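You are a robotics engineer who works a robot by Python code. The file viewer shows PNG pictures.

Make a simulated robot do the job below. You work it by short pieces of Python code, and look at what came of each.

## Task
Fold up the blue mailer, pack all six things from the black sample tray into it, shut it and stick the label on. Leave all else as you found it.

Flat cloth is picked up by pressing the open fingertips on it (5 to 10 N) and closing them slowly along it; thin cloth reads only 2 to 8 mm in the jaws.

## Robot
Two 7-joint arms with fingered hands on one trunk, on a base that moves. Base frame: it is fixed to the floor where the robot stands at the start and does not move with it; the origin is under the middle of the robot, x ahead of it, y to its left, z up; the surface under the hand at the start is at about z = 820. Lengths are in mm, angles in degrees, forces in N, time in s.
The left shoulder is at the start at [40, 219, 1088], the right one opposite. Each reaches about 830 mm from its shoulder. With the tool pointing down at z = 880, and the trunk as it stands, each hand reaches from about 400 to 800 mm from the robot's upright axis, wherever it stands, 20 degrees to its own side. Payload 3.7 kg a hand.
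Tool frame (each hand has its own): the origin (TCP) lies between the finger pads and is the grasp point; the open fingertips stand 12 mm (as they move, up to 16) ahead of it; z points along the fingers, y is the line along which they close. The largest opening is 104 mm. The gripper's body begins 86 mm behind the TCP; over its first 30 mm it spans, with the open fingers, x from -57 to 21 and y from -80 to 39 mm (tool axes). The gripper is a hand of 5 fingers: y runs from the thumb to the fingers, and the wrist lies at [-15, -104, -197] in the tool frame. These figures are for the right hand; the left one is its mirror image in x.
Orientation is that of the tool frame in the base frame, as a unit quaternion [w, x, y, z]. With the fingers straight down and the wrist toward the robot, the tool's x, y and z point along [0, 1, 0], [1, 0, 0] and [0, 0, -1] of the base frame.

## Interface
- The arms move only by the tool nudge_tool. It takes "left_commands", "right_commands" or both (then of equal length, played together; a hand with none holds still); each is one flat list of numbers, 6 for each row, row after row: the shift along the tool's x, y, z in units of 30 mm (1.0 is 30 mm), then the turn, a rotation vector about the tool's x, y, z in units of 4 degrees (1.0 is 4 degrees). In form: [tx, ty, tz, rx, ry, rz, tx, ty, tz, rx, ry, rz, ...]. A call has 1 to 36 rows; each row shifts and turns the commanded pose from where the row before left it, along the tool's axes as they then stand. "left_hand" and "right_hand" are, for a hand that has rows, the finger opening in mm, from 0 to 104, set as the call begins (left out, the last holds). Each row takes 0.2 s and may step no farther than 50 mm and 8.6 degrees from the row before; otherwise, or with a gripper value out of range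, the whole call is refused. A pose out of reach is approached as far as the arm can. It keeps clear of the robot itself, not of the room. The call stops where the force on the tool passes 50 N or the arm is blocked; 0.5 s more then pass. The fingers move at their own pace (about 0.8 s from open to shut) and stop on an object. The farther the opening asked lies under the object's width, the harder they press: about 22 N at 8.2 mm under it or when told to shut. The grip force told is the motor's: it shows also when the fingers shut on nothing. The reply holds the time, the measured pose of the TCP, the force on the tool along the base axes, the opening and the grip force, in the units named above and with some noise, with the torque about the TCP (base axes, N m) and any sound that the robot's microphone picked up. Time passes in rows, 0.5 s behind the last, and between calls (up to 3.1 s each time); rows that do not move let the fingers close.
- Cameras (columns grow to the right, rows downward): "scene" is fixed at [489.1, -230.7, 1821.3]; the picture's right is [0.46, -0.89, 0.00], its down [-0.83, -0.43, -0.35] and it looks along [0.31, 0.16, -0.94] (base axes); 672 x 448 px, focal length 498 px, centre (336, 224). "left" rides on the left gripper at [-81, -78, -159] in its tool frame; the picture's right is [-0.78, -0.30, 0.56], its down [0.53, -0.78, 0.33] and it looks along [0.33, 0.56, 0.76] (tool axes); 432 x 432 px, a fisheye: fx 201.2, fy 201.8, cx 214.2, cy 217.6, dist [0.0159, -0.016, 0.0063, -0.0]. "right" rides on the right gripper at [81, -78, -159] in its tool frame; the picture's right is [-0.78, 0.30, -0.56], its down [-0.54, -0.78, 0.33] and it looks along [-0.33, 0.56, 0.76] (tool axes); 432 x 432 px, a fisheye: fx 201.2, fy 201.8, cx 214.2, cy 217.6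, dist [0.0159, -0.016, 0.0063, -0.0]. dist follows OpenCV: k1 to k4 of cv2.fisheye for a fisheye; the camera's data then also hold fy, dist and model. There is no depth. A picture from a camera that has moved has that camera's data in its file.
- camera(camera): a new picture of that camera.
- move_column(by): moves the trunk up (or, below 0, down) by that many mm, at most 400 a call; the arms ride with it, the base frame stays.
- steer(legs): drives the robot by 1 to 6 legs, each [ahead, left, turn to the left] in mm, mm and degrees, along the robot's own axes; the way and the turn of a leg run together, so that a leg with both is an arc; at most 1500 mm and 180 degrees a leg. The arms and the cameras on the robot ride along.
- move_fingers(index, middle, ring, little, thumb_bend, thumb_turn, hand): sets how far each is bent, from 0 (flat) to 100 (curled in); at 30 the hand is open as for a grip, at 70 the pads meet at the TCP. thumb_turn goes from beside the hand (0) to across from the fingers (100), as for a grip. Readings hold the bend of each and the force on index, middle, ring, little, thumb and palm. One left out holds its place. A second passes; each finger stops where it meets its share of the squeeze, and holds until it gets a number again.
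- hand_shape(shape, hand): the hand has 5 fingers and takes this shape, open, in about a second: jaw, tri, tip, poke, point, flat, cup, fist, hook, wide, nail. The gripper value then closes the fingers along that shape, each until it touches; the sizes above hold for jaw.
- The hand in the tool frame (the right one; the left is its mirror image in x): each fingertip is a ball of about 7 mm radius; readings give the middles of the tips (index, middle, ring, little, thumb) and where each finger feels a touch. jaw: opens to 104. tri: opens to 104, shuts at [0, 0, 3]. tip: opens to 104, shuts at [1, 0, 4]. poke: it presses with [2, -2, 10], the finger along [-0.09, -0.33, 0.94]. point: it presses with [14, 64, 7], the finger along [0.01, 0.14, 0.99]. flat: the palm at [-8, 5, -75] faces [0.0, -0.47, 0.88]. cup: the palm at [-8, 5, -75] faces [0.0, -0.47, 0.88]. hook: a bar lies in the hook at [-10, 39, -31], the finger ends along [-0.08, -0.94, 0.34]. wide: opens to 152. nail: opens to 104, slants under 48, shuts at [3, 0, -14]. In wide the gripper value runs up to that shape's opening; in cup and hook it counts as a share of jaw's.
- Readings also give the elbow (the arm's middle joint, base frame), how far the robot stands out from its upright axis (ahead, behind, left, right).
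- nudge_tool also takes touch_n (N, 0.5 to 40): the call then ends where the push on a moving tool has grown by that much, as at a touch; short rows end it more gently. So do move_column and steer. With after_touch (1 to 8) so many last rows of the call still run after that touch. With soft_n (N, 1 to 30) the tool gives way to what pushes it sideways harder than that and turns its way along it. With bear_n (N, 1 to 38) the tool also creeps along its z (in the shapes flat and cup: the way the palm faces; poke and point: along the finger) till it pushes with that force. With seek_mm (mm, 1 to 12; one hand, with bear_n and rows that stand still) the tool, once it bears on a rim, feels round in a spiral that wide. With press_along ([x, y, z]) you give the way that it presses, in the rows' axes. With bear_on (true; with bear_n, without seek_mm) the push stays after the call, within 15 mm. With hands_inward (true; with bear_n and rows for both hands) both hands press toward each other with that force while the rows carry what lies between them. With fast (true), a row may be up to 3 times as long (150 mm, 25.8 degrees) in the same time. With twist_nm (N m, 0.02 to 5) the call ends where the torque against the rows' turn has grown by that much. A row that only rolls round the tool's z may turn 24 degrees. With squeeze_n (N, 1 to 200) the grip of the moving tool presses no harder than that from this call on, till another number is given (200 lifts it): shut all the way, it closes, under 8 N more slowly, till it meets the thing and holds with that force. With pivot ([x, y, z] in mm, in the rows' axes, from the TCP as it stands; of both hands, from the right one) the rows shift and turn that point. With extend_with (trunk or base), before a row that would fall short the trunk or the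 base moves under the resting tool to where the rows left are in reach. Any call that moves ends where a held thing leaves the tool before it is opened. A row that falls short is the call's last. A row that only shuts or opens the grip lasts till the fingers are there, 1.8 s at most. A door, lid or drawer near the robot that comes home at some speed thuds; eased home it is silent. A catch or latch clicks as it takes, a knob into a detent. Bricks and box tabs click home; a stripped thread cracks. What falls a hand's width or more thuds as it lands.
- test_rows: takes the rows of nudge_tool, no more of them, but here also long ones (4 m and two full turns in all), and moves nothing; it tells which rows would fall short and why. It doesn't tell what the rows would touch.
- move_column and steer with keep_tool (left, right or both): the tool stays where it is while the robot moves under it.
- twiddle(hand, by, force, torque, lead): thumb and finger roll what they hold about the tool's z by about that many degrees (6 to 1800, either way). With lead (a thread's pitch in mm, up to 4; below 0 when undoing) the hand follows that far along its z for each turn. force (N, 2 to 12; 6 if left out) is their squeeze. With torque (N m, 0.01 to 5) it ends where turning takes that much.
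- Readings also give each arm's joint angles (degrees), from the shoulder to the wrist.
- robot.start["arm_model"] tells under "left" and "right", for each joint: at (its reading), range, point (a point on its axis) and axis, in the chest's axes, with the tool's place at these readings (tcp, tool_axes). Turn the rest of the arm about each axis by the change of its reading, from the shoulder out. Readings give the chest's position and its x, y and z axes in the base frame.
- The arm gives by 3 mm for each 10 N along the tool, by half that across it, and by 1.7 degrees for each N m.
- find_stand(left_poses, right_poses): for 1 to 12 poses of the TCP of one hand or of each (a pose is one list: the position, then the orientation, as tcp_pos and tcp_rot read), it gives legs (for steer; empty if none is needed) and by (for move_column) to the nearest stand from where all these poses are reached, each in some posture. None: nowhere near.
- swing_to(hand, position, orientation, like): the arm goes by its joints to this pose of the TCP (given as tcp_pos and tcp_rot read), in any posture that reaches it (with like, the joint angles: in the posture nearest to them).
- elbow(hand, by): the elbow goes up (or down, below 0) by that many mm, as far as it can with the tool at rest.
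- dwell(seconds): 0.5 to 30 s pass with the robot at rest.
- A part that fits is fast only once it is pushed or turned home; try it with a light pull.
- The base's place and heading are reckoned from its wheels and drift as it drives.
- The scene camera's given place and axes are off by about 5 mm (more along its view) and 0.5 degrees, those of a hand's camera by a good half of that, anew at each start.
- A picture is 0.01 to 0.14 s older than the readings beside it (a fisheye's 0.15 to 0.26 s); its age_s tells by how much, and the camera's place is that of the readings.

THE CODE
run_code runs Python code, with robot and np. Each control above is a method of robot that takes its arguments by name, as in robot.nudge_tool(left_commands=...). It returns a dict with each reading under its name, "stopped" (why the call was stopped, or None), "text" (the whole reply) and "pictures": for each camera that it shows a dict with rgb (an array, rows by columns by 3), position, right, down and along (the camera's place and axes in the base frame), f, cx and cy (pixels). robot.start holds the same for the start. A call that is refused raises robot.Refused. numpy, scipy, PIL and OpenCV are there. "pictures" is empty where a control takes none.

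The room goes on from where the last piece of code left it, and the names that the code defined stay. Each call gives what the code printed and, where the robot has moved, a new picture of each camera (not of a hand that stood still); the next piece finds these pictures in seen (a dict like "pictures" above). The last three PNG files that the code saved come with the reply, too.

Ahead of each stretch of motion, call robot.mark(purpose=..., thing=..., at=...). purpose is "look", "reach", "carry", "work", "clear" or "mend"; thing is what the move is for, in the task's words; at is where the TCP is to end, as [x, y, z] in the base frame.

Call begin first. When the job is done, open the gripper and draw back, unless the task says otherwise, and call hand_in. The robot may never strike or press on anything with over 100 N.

Request:
begin()

```text
The code runs in /workdir/runs/start0.
clock: 0.0
left_tcp_pos: [499.3, 300.7, 978.4]
left_tcp_rot: [-0.001, 0.707, 0.707, -0.001]
left_wrist_force: [0.3, 0.0, -0.4]
left_moment: [0.04, -0.01, -0.02]
left_grip_width: 103.6
left_finger_force: 0.0
left_shape: jaw
left_bend: [30.0, 30.0, 30.0, 30.0, 30.0, 97.0]
left_finger forces: [0.0, 0.0, 0.1, 0.1, 0.0, 0.0]
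left_fingertips: [[-6.1, 58.3, 2.4], [10.9, 58.6, 4.0], [27.3, 60.5, -0.2], [43.3, 57.6, -18.4], [0.3, -59.2, 1.7]]
left_joint angles: [58.3, 53.5, -29.2, 111.6, 57.3, -99.2, 34.9]
left_elbow: [218.5, 467.2, 999.7]
right_tcp_pos: [531.0, -183.0, 1040.4]
right_tcp_rot: [-0.001, 0.707, 0.708, -0.001]
right_wrist_force: [-0.5, -0.9, -0.2]
right_moment: [-0.02, -0.02, 0.01]
right_grip_width: 103.8
right_finger_force: 0.1
right_shape: jaw
right_bend: [30.0, 30.0, 30.0, 30.0, 30.0, 97.0]
right_finger forces: [0.0, 0.0, 0.0, 0.0, 0.0, 0.1]
right_fingertips: [[5.8, 57.9, 2.6], [-11.1, 59.0, 3.9], [-28.0, 58.6, 0.4], [-42.2, 57.7, -18.9], [0.2, -59.4, 2.1]]
right_joint angles: [82.7, 37.9, -50.3, 102.6, -121.7, 104.1, -131.5]
right_elbow: [300.5, -403.8, 1065.7]
trunk travel left (down, up): [-325.0, 146.0]
robot x, y, heading: [1.6, -1.4, -0.0]
stands out: [607.0, 386.0, 548.0, 480.0]
chest position: [2.2, 0.0, 1087.1]
chest axes: [[1.0, 0.0, -0.002], [0.0, 1.0, -0.0005], [0.002, 0.0005, 1.0]]
at 0 s; pictures: scene, right, left
```

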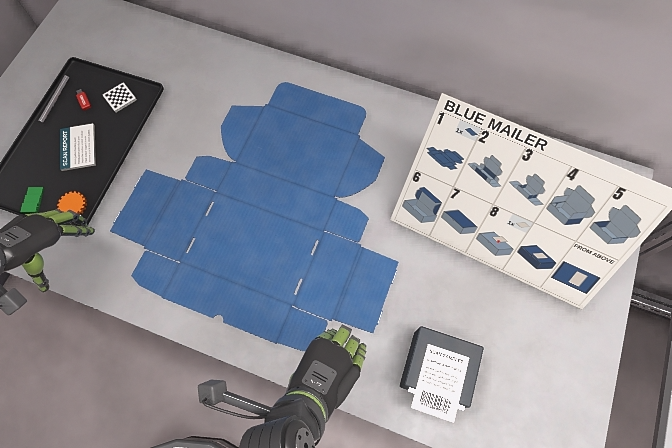

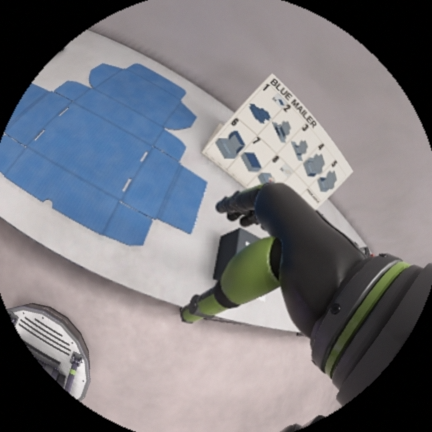

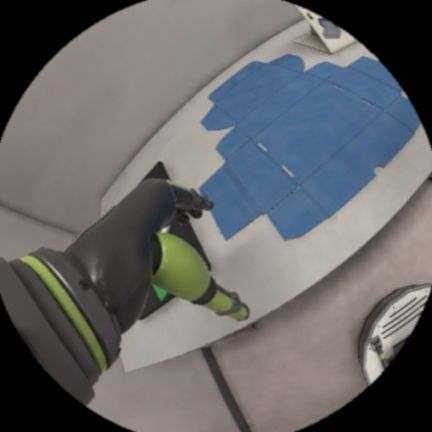

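```python
import numpy as np, cv2, os, json
from PIL import Image
print(robot.start.keys())
print(robot.start['arm_model'])
P=robot.start['pictures']
for k,v in P.items():
    print(k,{a:(b if a!='rgb' else b.shape) for a,b in v.items()})
def save(name,img):
    Image.fromarray(np.ascontiguousarray(img)).save(name)
def crop(img,x0,y0,x1,y1,s=4):
    return cv2.resize(img[y0:y1,x0:x1],None,fx=s,fy=s,interpolation=cv2.INTER_CUBIC)
sc=P['scene']['rgb']
save('a.png',crop(sc,380,80,672,320,5))
save('b.png',crop(sc,0,40,200,260,5))
save('c.png',crop(sc,100,70,420,360,4))
print(os.getcwd())
```

```text
dict_keys(['stopped', 'text', 'clock', 'left_tcp_pos', 'left_tcp_rot', 'left_wrist_force', 'left_moment', 'left_grip_width', 'left_finger_force', 'left_shape', 'left_bend', 'left_finger forces', 'left_fingertips', 'left_joint angles', 'left_elbow', 'right_tcp_pos', 'right_tcp_rot', 'right_wrist_force', 'right_moment', 'right_grip_width', 'right_finger_force', 'right_shape', 'right_bend', 'right_finger forces', 'right_fingertips', 'right_joint angles', 'right_elbow', 'trunk travel left (down, up)', 'robot x, y, heading', 'stands out', 'chest position', 'chest axes', 'pictures', 'arm_model'])
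{'left': {'at': [58.35, 53.46, -29.16, 111.56, 57.28, -99.18, 34.91], 'range': [[-66.0, 170.0], [-23.0, 147.0], [-147.0, 147.0], [2.0, 144.0], [-164.0, 164.0], [-115.0, 115.0], [-172.0, 172.0]], 'point': [[37.9, 150.0, 0.7], [37.9, 218.6, 0.8], [86.1, 295.0, -28.8], [214.6, 467.7, -87.1], [281.3, 427.5, -31.2], [390.5, 314.9, 91.4], [423.8, 314.9, 47.6]], 'axis': [[0.0, -1.0, -0.0005], [0.5231, -0.0005, 0.8523], [-0.5074, -0.8036, 0.311], [0.343, -0.5195, -0.7826], [-0.5487, 0.5654, -0.6158], [-0.4561, -0.8198, -0.3463], [-0.6042, -0.0005, 0.7968]], 'slides': [False, False, False, False, False, False, False], 'tcp': [495.6, 300.0, -105.5], 'tool_axes': [[0.0, 1.0, 0.0006], [1.0, 0.0, 0.003], [0.003, 0.0006, -1.0]]}, 'right': {'at': [82.73, 37.94, -50.28, 102.58, -121.71, 104.1, -131.53], 'range': [[-66.0, 170.0], [-23.0, 147.0], [-147.0, 147.0], [2.0, 144.0], [-164.0, 164.0], [-115.0, 115.0], [-172.0, 172.0]], 'point': [[37.9, -151.2, 0.6], [37.9, -219.7, 0.5], [112.3, -278.2, -8.8], [297.0, -402.6, -19.2], [348.9, -344.0, 36.0], [421.6, -199.5, 152.1], [454.9, -199.4, 108.3]], 'axis': [[0.0, -1.0, -0.0005], [-0.1246, 0.0005, -0.9922], [0.7825, -0.6148, -0.0986], [-0.294, -0.5044, 0.8119], [0.3652, 0.7257, 0.5831], [-0.5968, 0.6632, -0.4516], [0.6039, 0.0008, -0.797]], 'slides': [False, False, False, False, False, False, False], 'tcp': [526.6, -184.3, -44.9], 'tool_axes': [[-0.0003, 1.0, 0.0008], [1.0, 0.0003, 0.0027], [0.0027, 0.0008, -1.0]]}}
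scene {'position': array([ 489.1, -230.7, 1821.3]), 'right': array([ 0.4636, -0.886 ,  0.    ]), 'down': array([-0.8286, -0.4336, -0.3541]), 'along': array([ 0.3137,  0.1642, -0.9352]), 'f': 498.2, 'cx': 336.0, 'cy': 224.0, 'age_s': 0.128, 'rgb': (448, 672, 3)}
right {'position': array([ 453. ,  -99.8, 1198.4]), 'right': array([ 0.2977, -0.7761,  0.5559]), 'down': array([-0.778 , -0.5348, -0.3299]), 'along': array([ 0.5533, -0.3344, -0.763 ]), 'f': 201.2, 'cx': 214.2, 'cy': 217.6, 'fy': 201.8, 'dist': array([ 0.0159, -0.016 ,  0.0063, -0.    ]), 'model': 'fisheye', 'age_s': 0.198, 'rgb': (432, 432, 3)}
left {'position': array([ 420.4,  220.4, 1139. ]), 'right': array([-0.2974, -0.7751, -0.5574]), 'down': array([-0.7768,  0.536 , -0.3309]), 'along': array([ 0.5552,  0.3345, -0.7614]), 'f': 201.2, 'cx': 214.2, 'cy': 217.6, 'fy': 201.8, 'dist': array([ 0.0159, -0.016 ,  0.0063, -0.    ]), 'model': 'fisheye', 'age_s': 0.168, 'rgb': (432, 432, 3)}
/workdir/runs/start0
at 0 s; pictures: a.png, b.png, c.png
```

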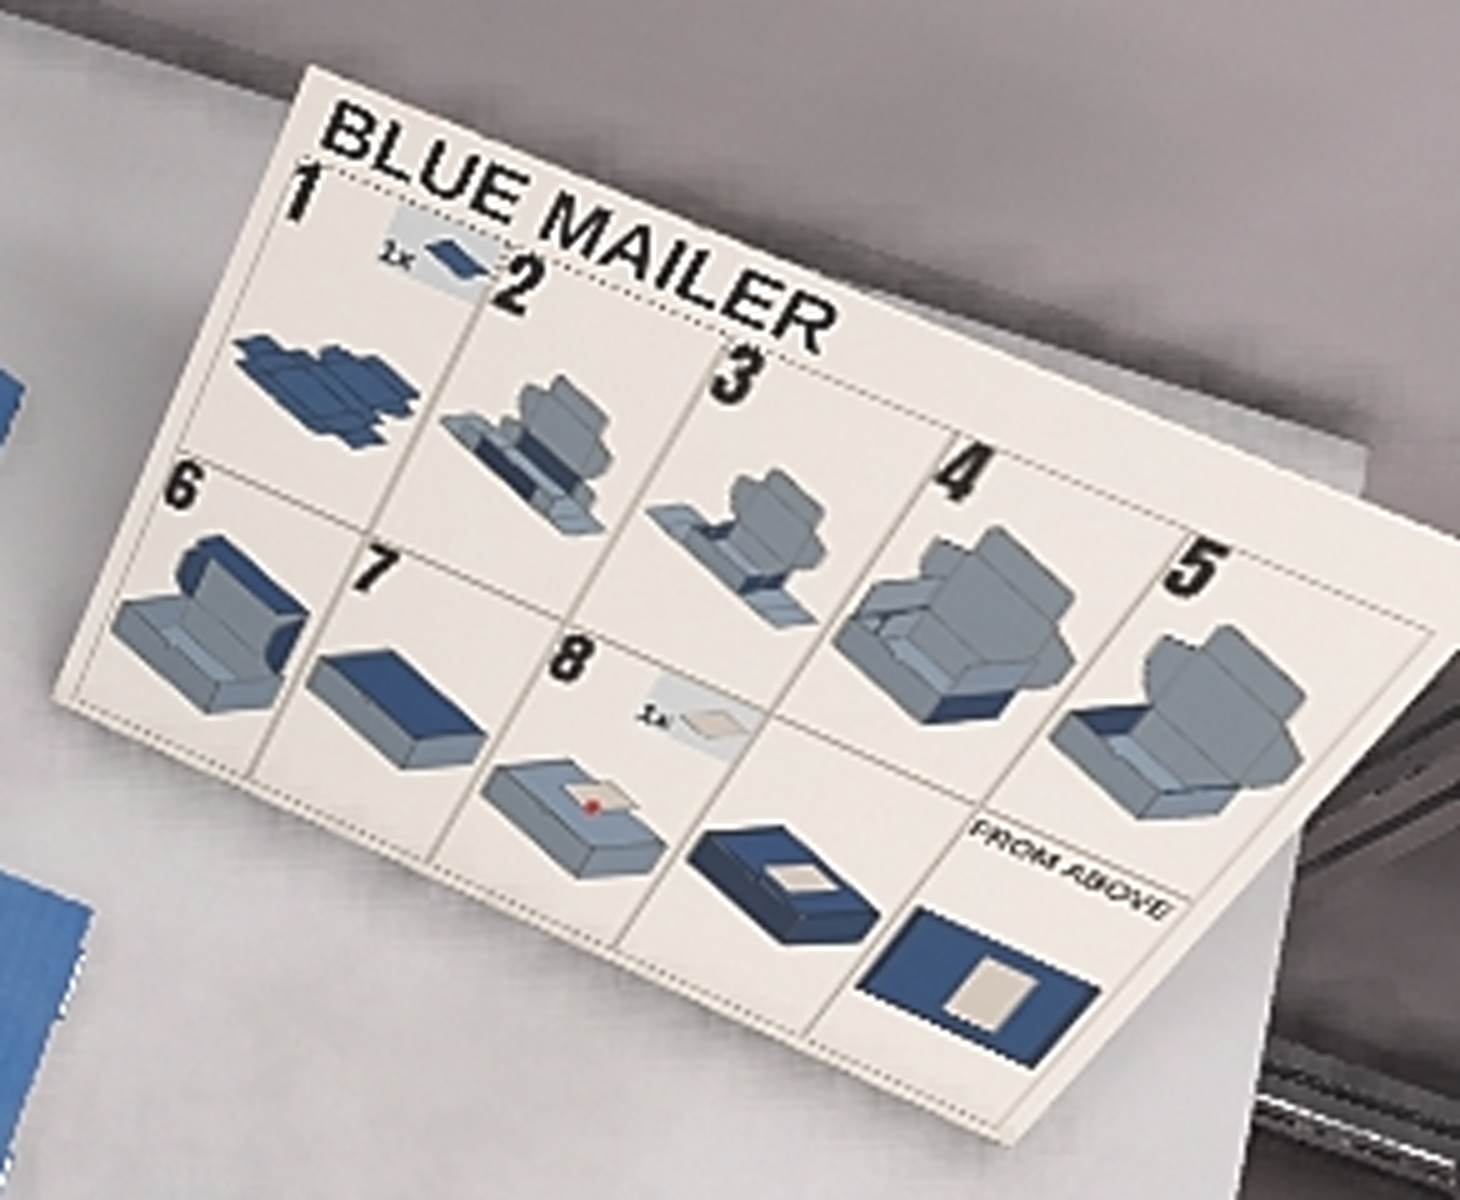

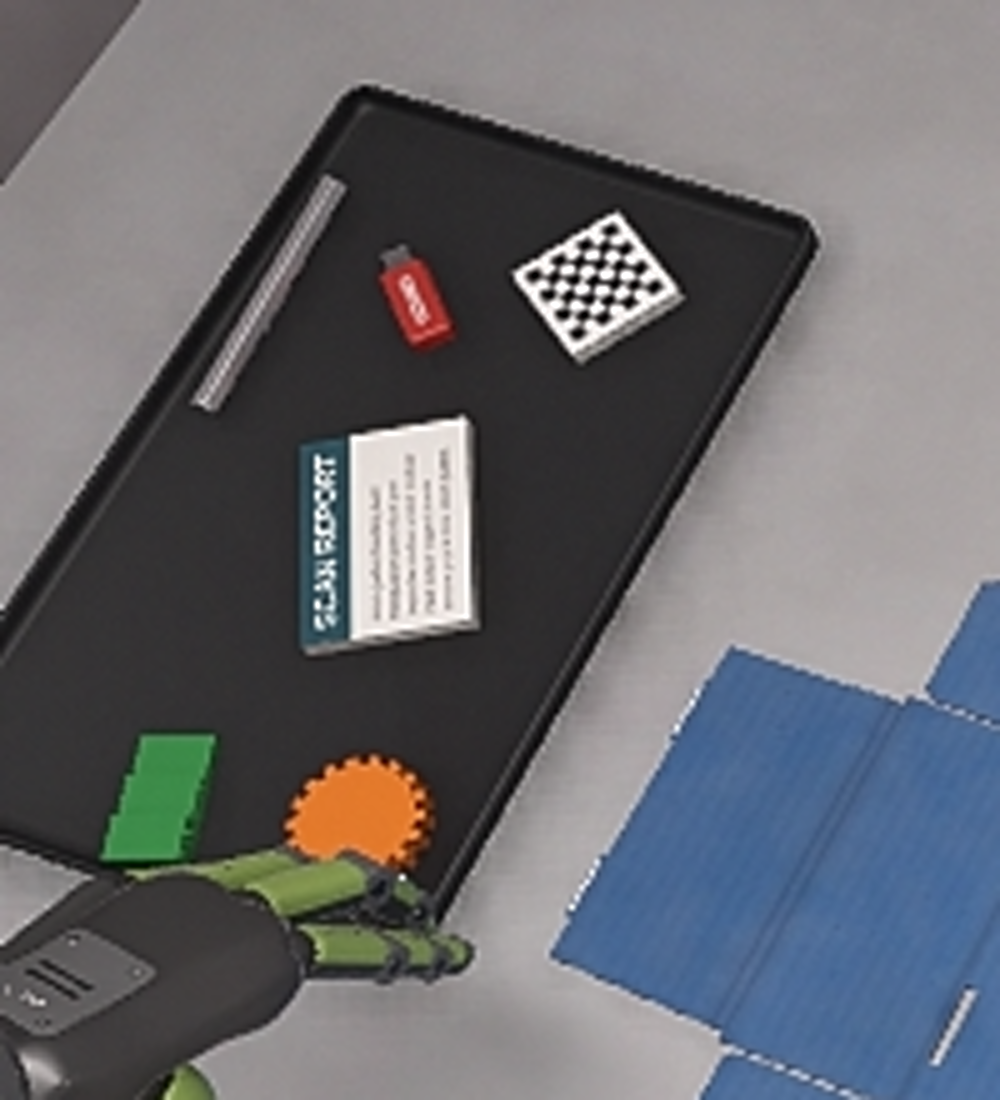

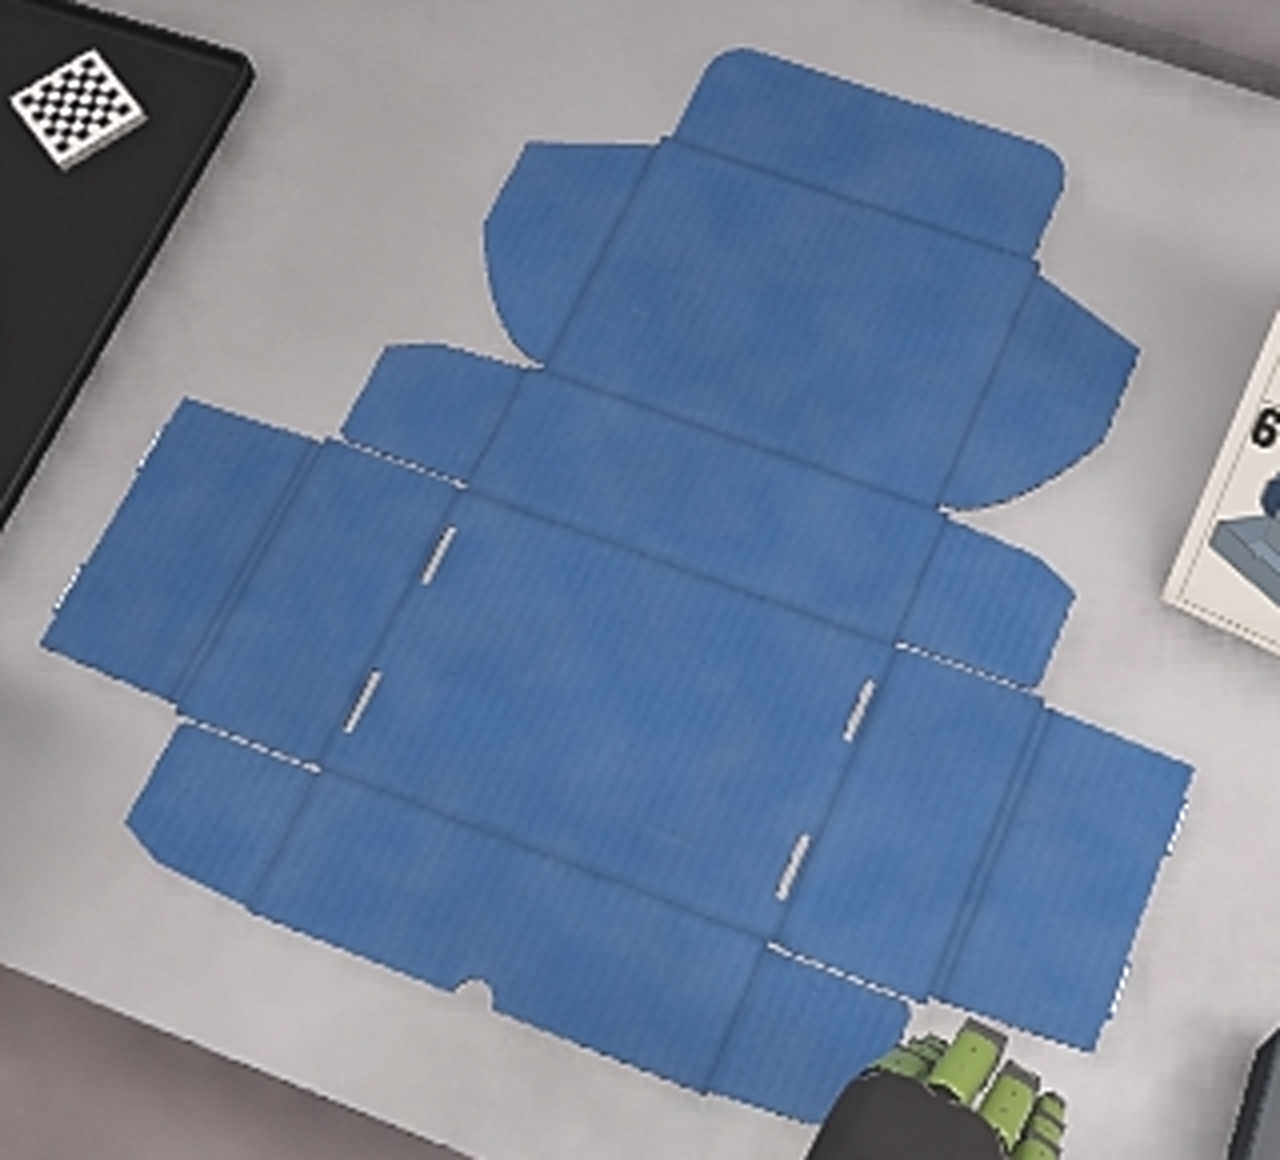

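```python
from scipy.spatial.transform import Rotation as Rot
def cam(name,n=1):
    ims=[];c=None
    for i in range(n):
        r=robot.camera(camera=name); c=r['pictures'][name]; ims.append(c['rgb'].astype(np.float32))
    c=dict(c); c['rgb']=np.clip(np.mean(ims,0),0,255).astype(np.uint8)
    return c
def proj(c,Pw):
    Pw=np.asarray(Pw,float); d=Pw-c['position']
    x=d@c['right']; y=d@c['down']; z=d@c['along']
    if c.get('model')=='fisheye':
        r=np.hypot(x,y); th=np.arctan2(r,z); k=c['dist']
        td=th*(1+k[0]*th**2+k[1]*th**4+k[2]*th**6+k[3]*th**8)
        s=td/np.maximum(r,1e-9)
        return np.stack([c['cx']+c['f']*x*s,c['cy']+c['fy']*y*s],-1)
    return np.stack([c['cx']+c['f']*x/z,c['cy']+c['f']*y/z],-1)
def ray(c,u,v):
    if c.get('model')=='fisheye':
        x=(u-c['cx'])/c['f']; y=(v-c['cy'])/c['fy']; td=np.hypot(x,y); th=td; k=c['dist']
        for i in range(20):
            th=td/(1+k[0]*th**2+k[1]*th**4+k[2]*th**6+k[3]*th**8)
        s=np.sin(th)/max(td,1e-9)
        d=x*s*c['right']+y*s*c['down']+np.cos(th)*c['along']
    else:
        d=(u-c['cx'])/c['f']*c['right']+(v-c['cy'])/c['f']*c['down']+c['along']
    return d/np.linalg.norm(d)
def back(c,u,v,z):
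    d=ray(c,u,v); t=(z-c['position'][2])/d[2]; return c['position']+t*d
def ortho(c,z,x0,x1,y0,y1,s=2,grid=50):
    # picture: up = +x, left = +y
    xs=x1-(np.arange(int((x1-x0)*s))+0.5)/s; ys=y1-(np.arange(int((y1-y0)*s))+0.5)/s
    X,Y=np.meshgrid(xs,ys,indexing='ij')
    uv=proj(c,np.stack([X,Y,np.full_like(X,z)],-1)).astype(np.float32)
    im=cv2.remap(c['rgb'],uv[...,0],uv[...,1],cv2.INTER_CUBIC)
    if grid:
        for x in np.arange(np.ceil(x0/grid)*grid,x1,grid):
            r=int((x1-x)*s); cv2.line(im,(0,r),(14,r),(255,255,0),1); cv2.putText(im,str(int(x)),(16,r+4),0,0.45,(255,0,0),1)
            for y in np.arange(np.ceil(y0/grid)*grid,y1,grid):
                cc=int((y1-y)*s); cv2.drawMarker(im,(cc,r),(255,255,0),cv2.MARKER_CROSS,6,1)
        for y in np.arange(np.ceil(y0/grid)*grid,y1,grid):
            cc=int((y1-y)*s); cv2.line(im,(cc,0),(cc,14),(255,255,0),1); cv2.putText(im,str(int(y)),(cc-14,28),0,0.45,(255,0,0),1)
    return im
S0=cam('scene',6); L0=cam('left',4); R0=cam('right',4)
save('a.png',ortho(S0,820,350,1200,-800,700,1,100))
save('b.png',ortho(S0,822,420,1080,-320,380,2,50))
save('c.png',np.hstack([ortho(L0,822,420,1080,-320,380,1.2,50),ortho(R0,822,420,1080,-320,380,1.2,50)]))
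print(robot.camera(camera='scene')['text'])
```

```text
taken
at 0 s; pictures: a.png, b.png, c.png
```

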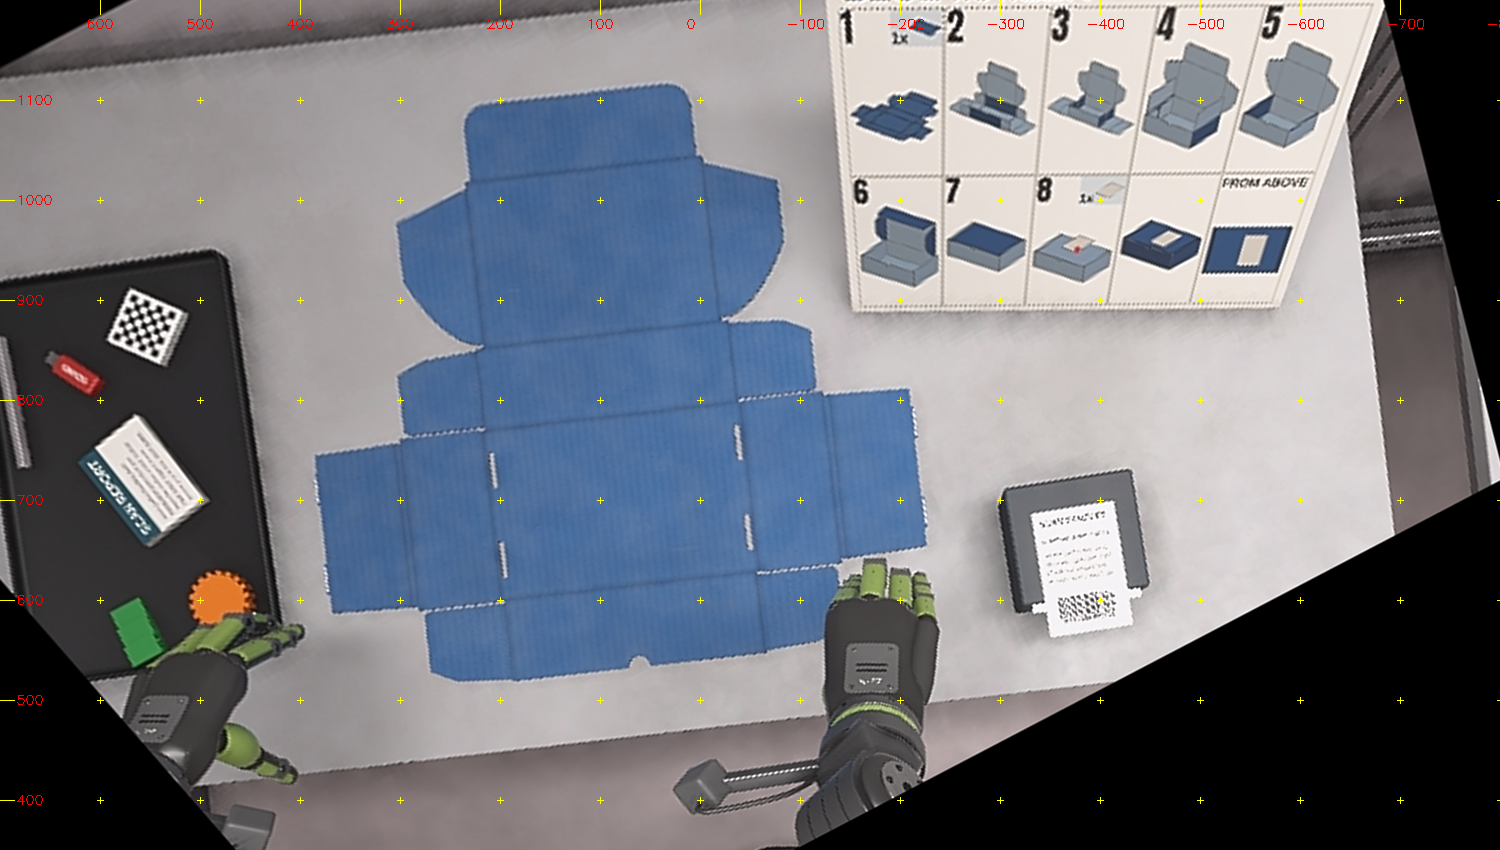

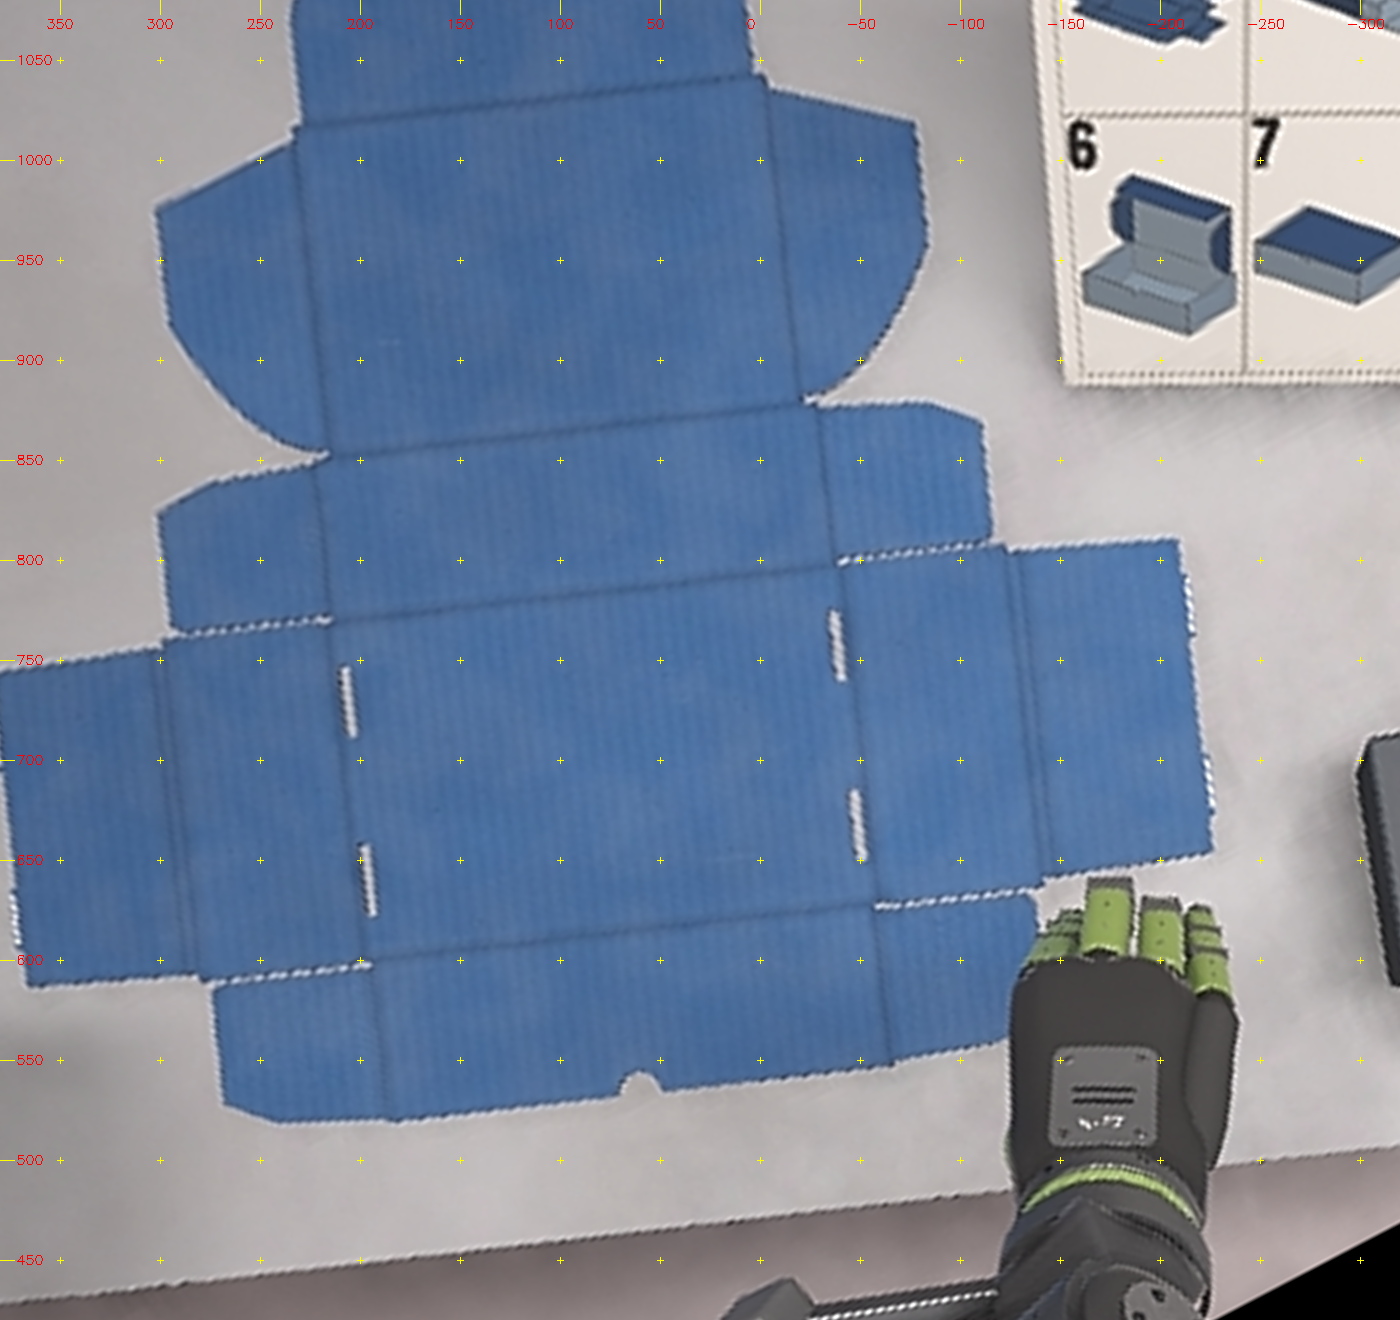

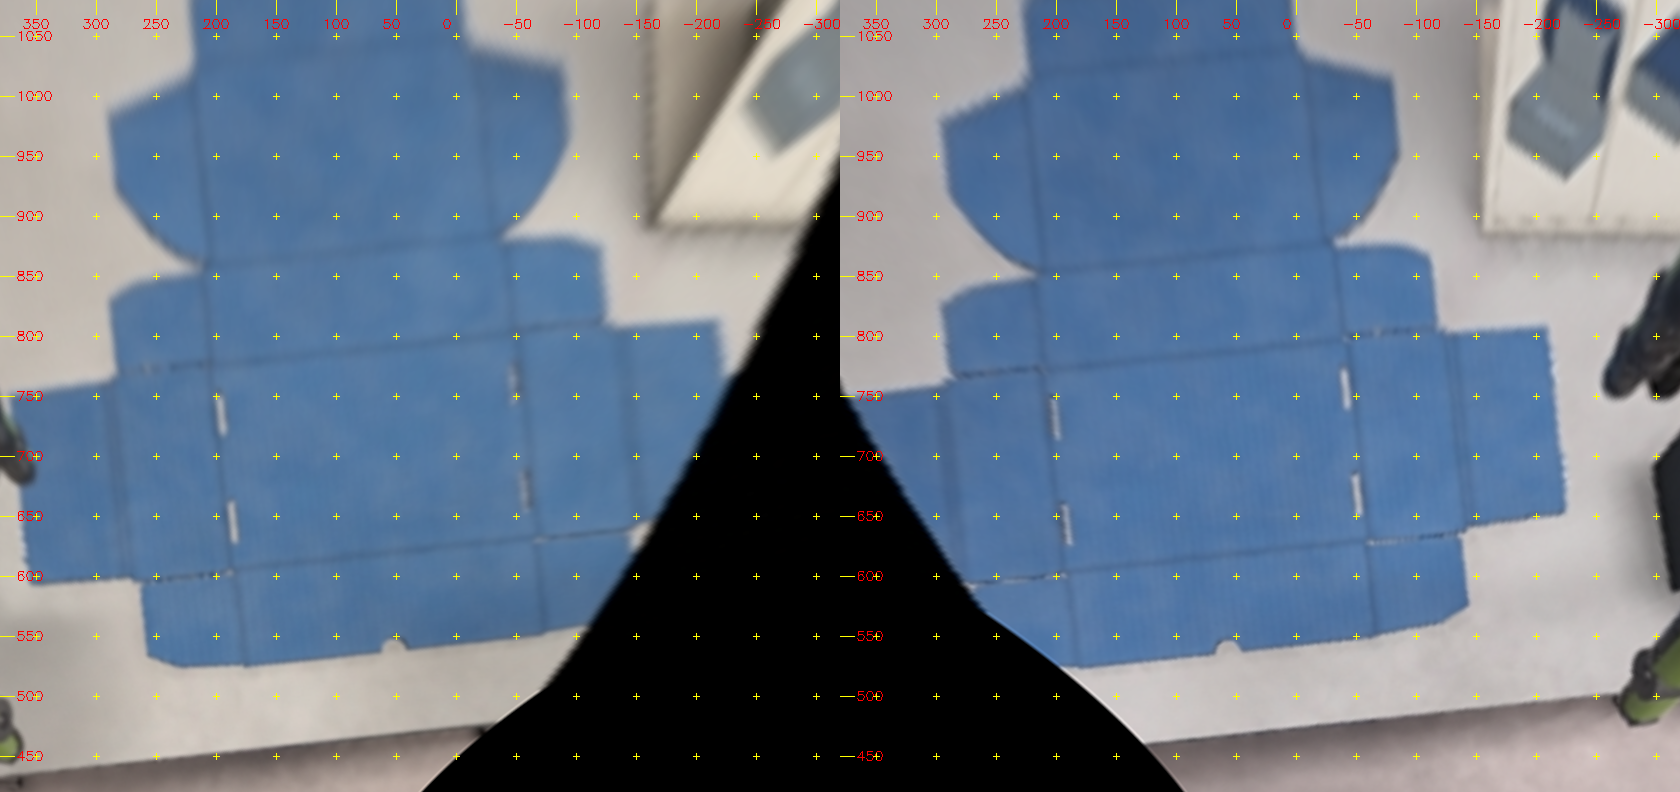

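```python
S0=cam('scene',16)
src=np.float32([[380+310/5,80+65/5],[380+1460/5+20,80+538/5+8],[380+1012/5,80+1143/5],[380+52/5,80+697/5]])
# top right corner is off the picture; use the inner frame instead
src=np.float32([[380+303/5,80+157/5],[380+1436/5,80+630/5],[380+1003/5,80+1128/5],[380+72/5,80+700/5]])
H=cv2.getPerspectiveTransform(src,np.float32([[20,100],[1780,100],[1780,1000],[20,1000]]))
im=cv2.warpPerspective(S0['rgb'],H,(1800,1030),flags=cv2.INTER_LANCZOS4)
save('a.png',im)
save('b.png',crop(S0['rgb'],385,310,505,435,8))
save('c.png',np.hstack([crop(R0['rgb'],150,60,380,340,4)]))
```

```text
at 0 s; pictures: a.png, b.png, c.png
```

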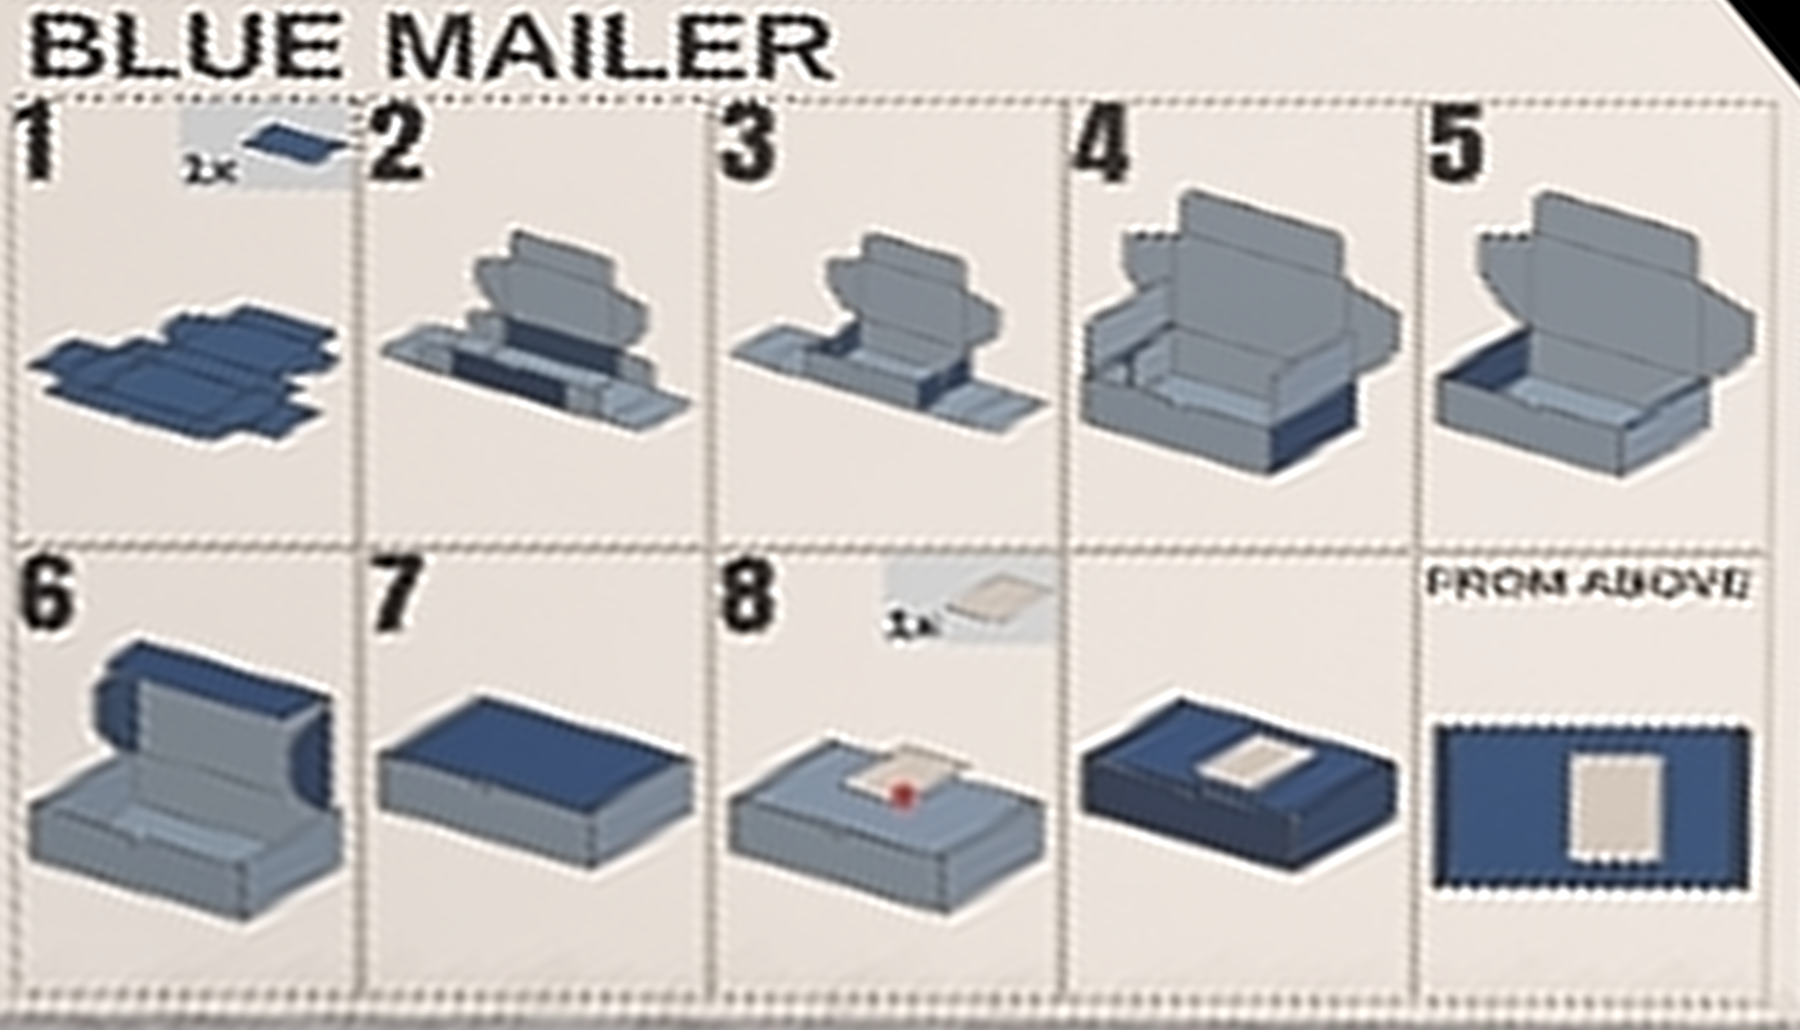

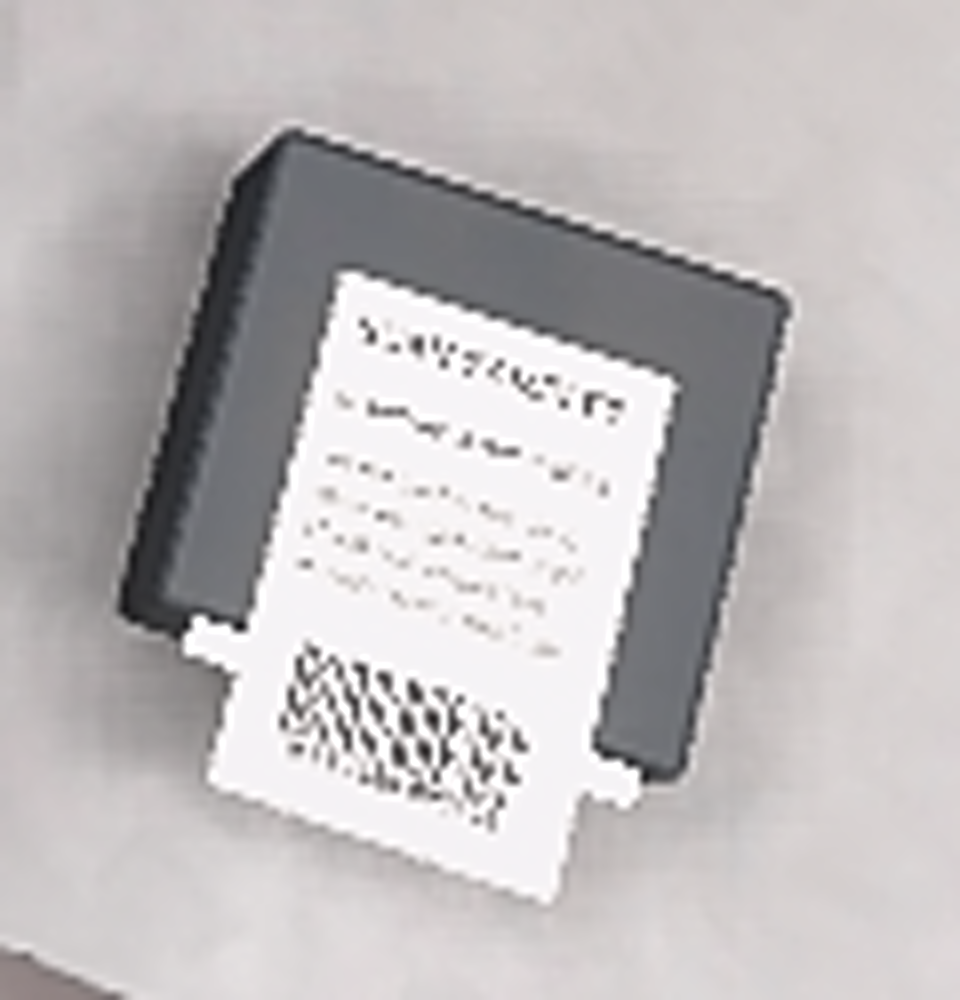

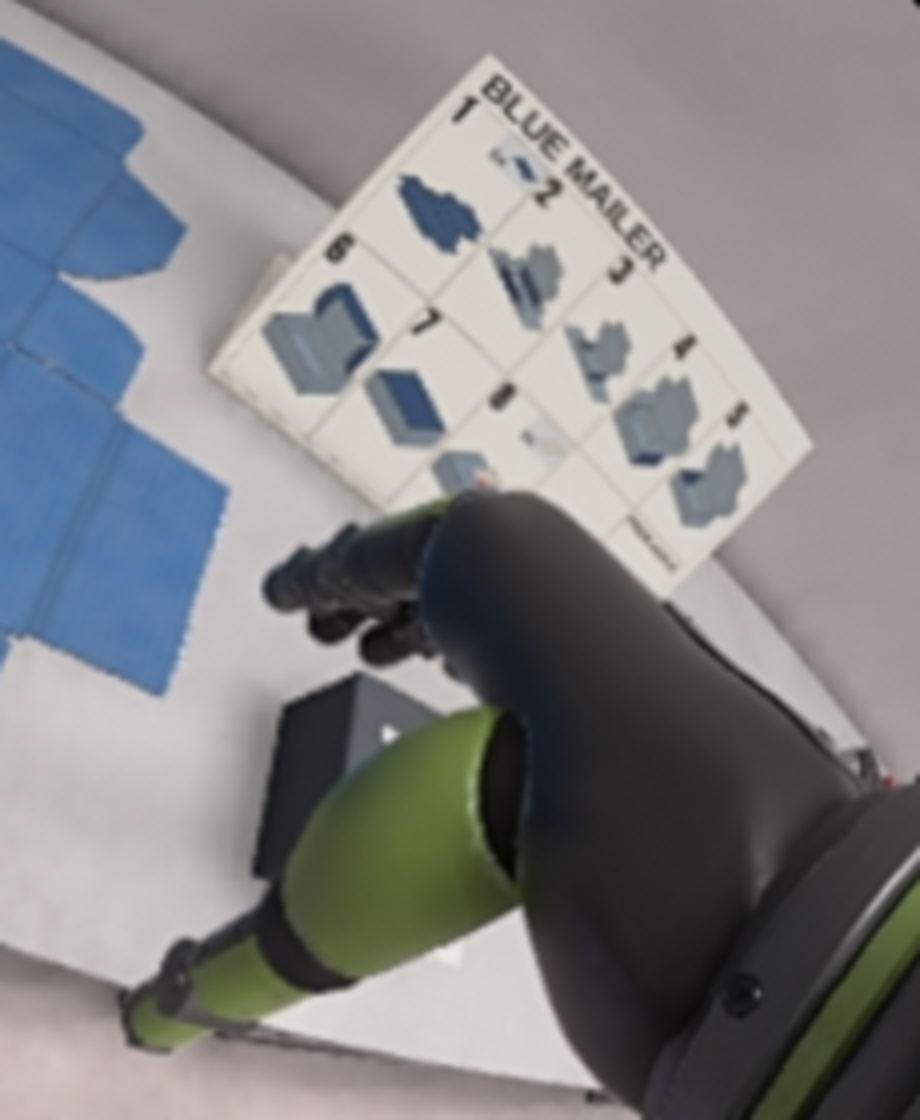

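```python
def Rz(d):
    t=np.radians(d); return np.array([[np.cos(t),-np.sin(t),0],[np.sin(t),np.cos(t),0],[0,0,1]])
def orthoB(c,O,ang,z,a0,a1,b0,b1,s=2,grid=20):
    xs=a1-(np.arange(int((a1-a0)*s))+0.5)/s; ys=b1-(np.arange(int((b1-b0)*s))+0.5)/s
    X,Y=np.meshgrid(xs,ys,indexing='ij')
    Pw=np.stack([X,Y,np.zeros_like(X)],-1)@Rz(ang).T+np.array([O[0],O[1],z])
    uv=proj(c,Pw).astype(np.float32)
    im=cv2.remap(c['rgb'],uv[...,0],uv[...,1],cv2.INTER_CUBIC)
    if grid:
        for x in np.arange(np.ceil(a0/grid)*grid,a1,grid):
            r=int((a1-x)*s); cv2.putText(im,str(int(x)),(2,r+4),0,0.4,(255,0,0),1)
            for y in np.arange(np.ceil(b0/grid)*grid,b1,grid):
                cc=int((b1-y)*s); cv2.drawMarker(im,(cc,r),(255,255,0),cv2.MARKER_CROSS,4,1)
        for y in np.arange(np.ceil(b0/grid)*grid,b1,grid):
            cc=int((b1-y)*s); cv2.putText(im,str(int(y)),(cc-12,12),0,0.4,(255,0,0),1)
    return im
L0=cam('left',10); R0=cam('right',10)
save('a.png',orthoB(S0,(697.4,77.5),6.65,822,-190,190,-320,320,2.5))
save('b.png',orthoB(S0,(697.4,77.5),6.65,822,60,440,-320,320,2.5))
save('c.png',np.vstack([orthoB(R0,(697.4,77.5),6.65,822,-190,190,-320,320,2),orthoB(L0,(697.4,77.5),6.65,822,-190,190,-320,320,2)]))
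```

```text
at 0 s; pictures: a.png, b.png, c.png
```

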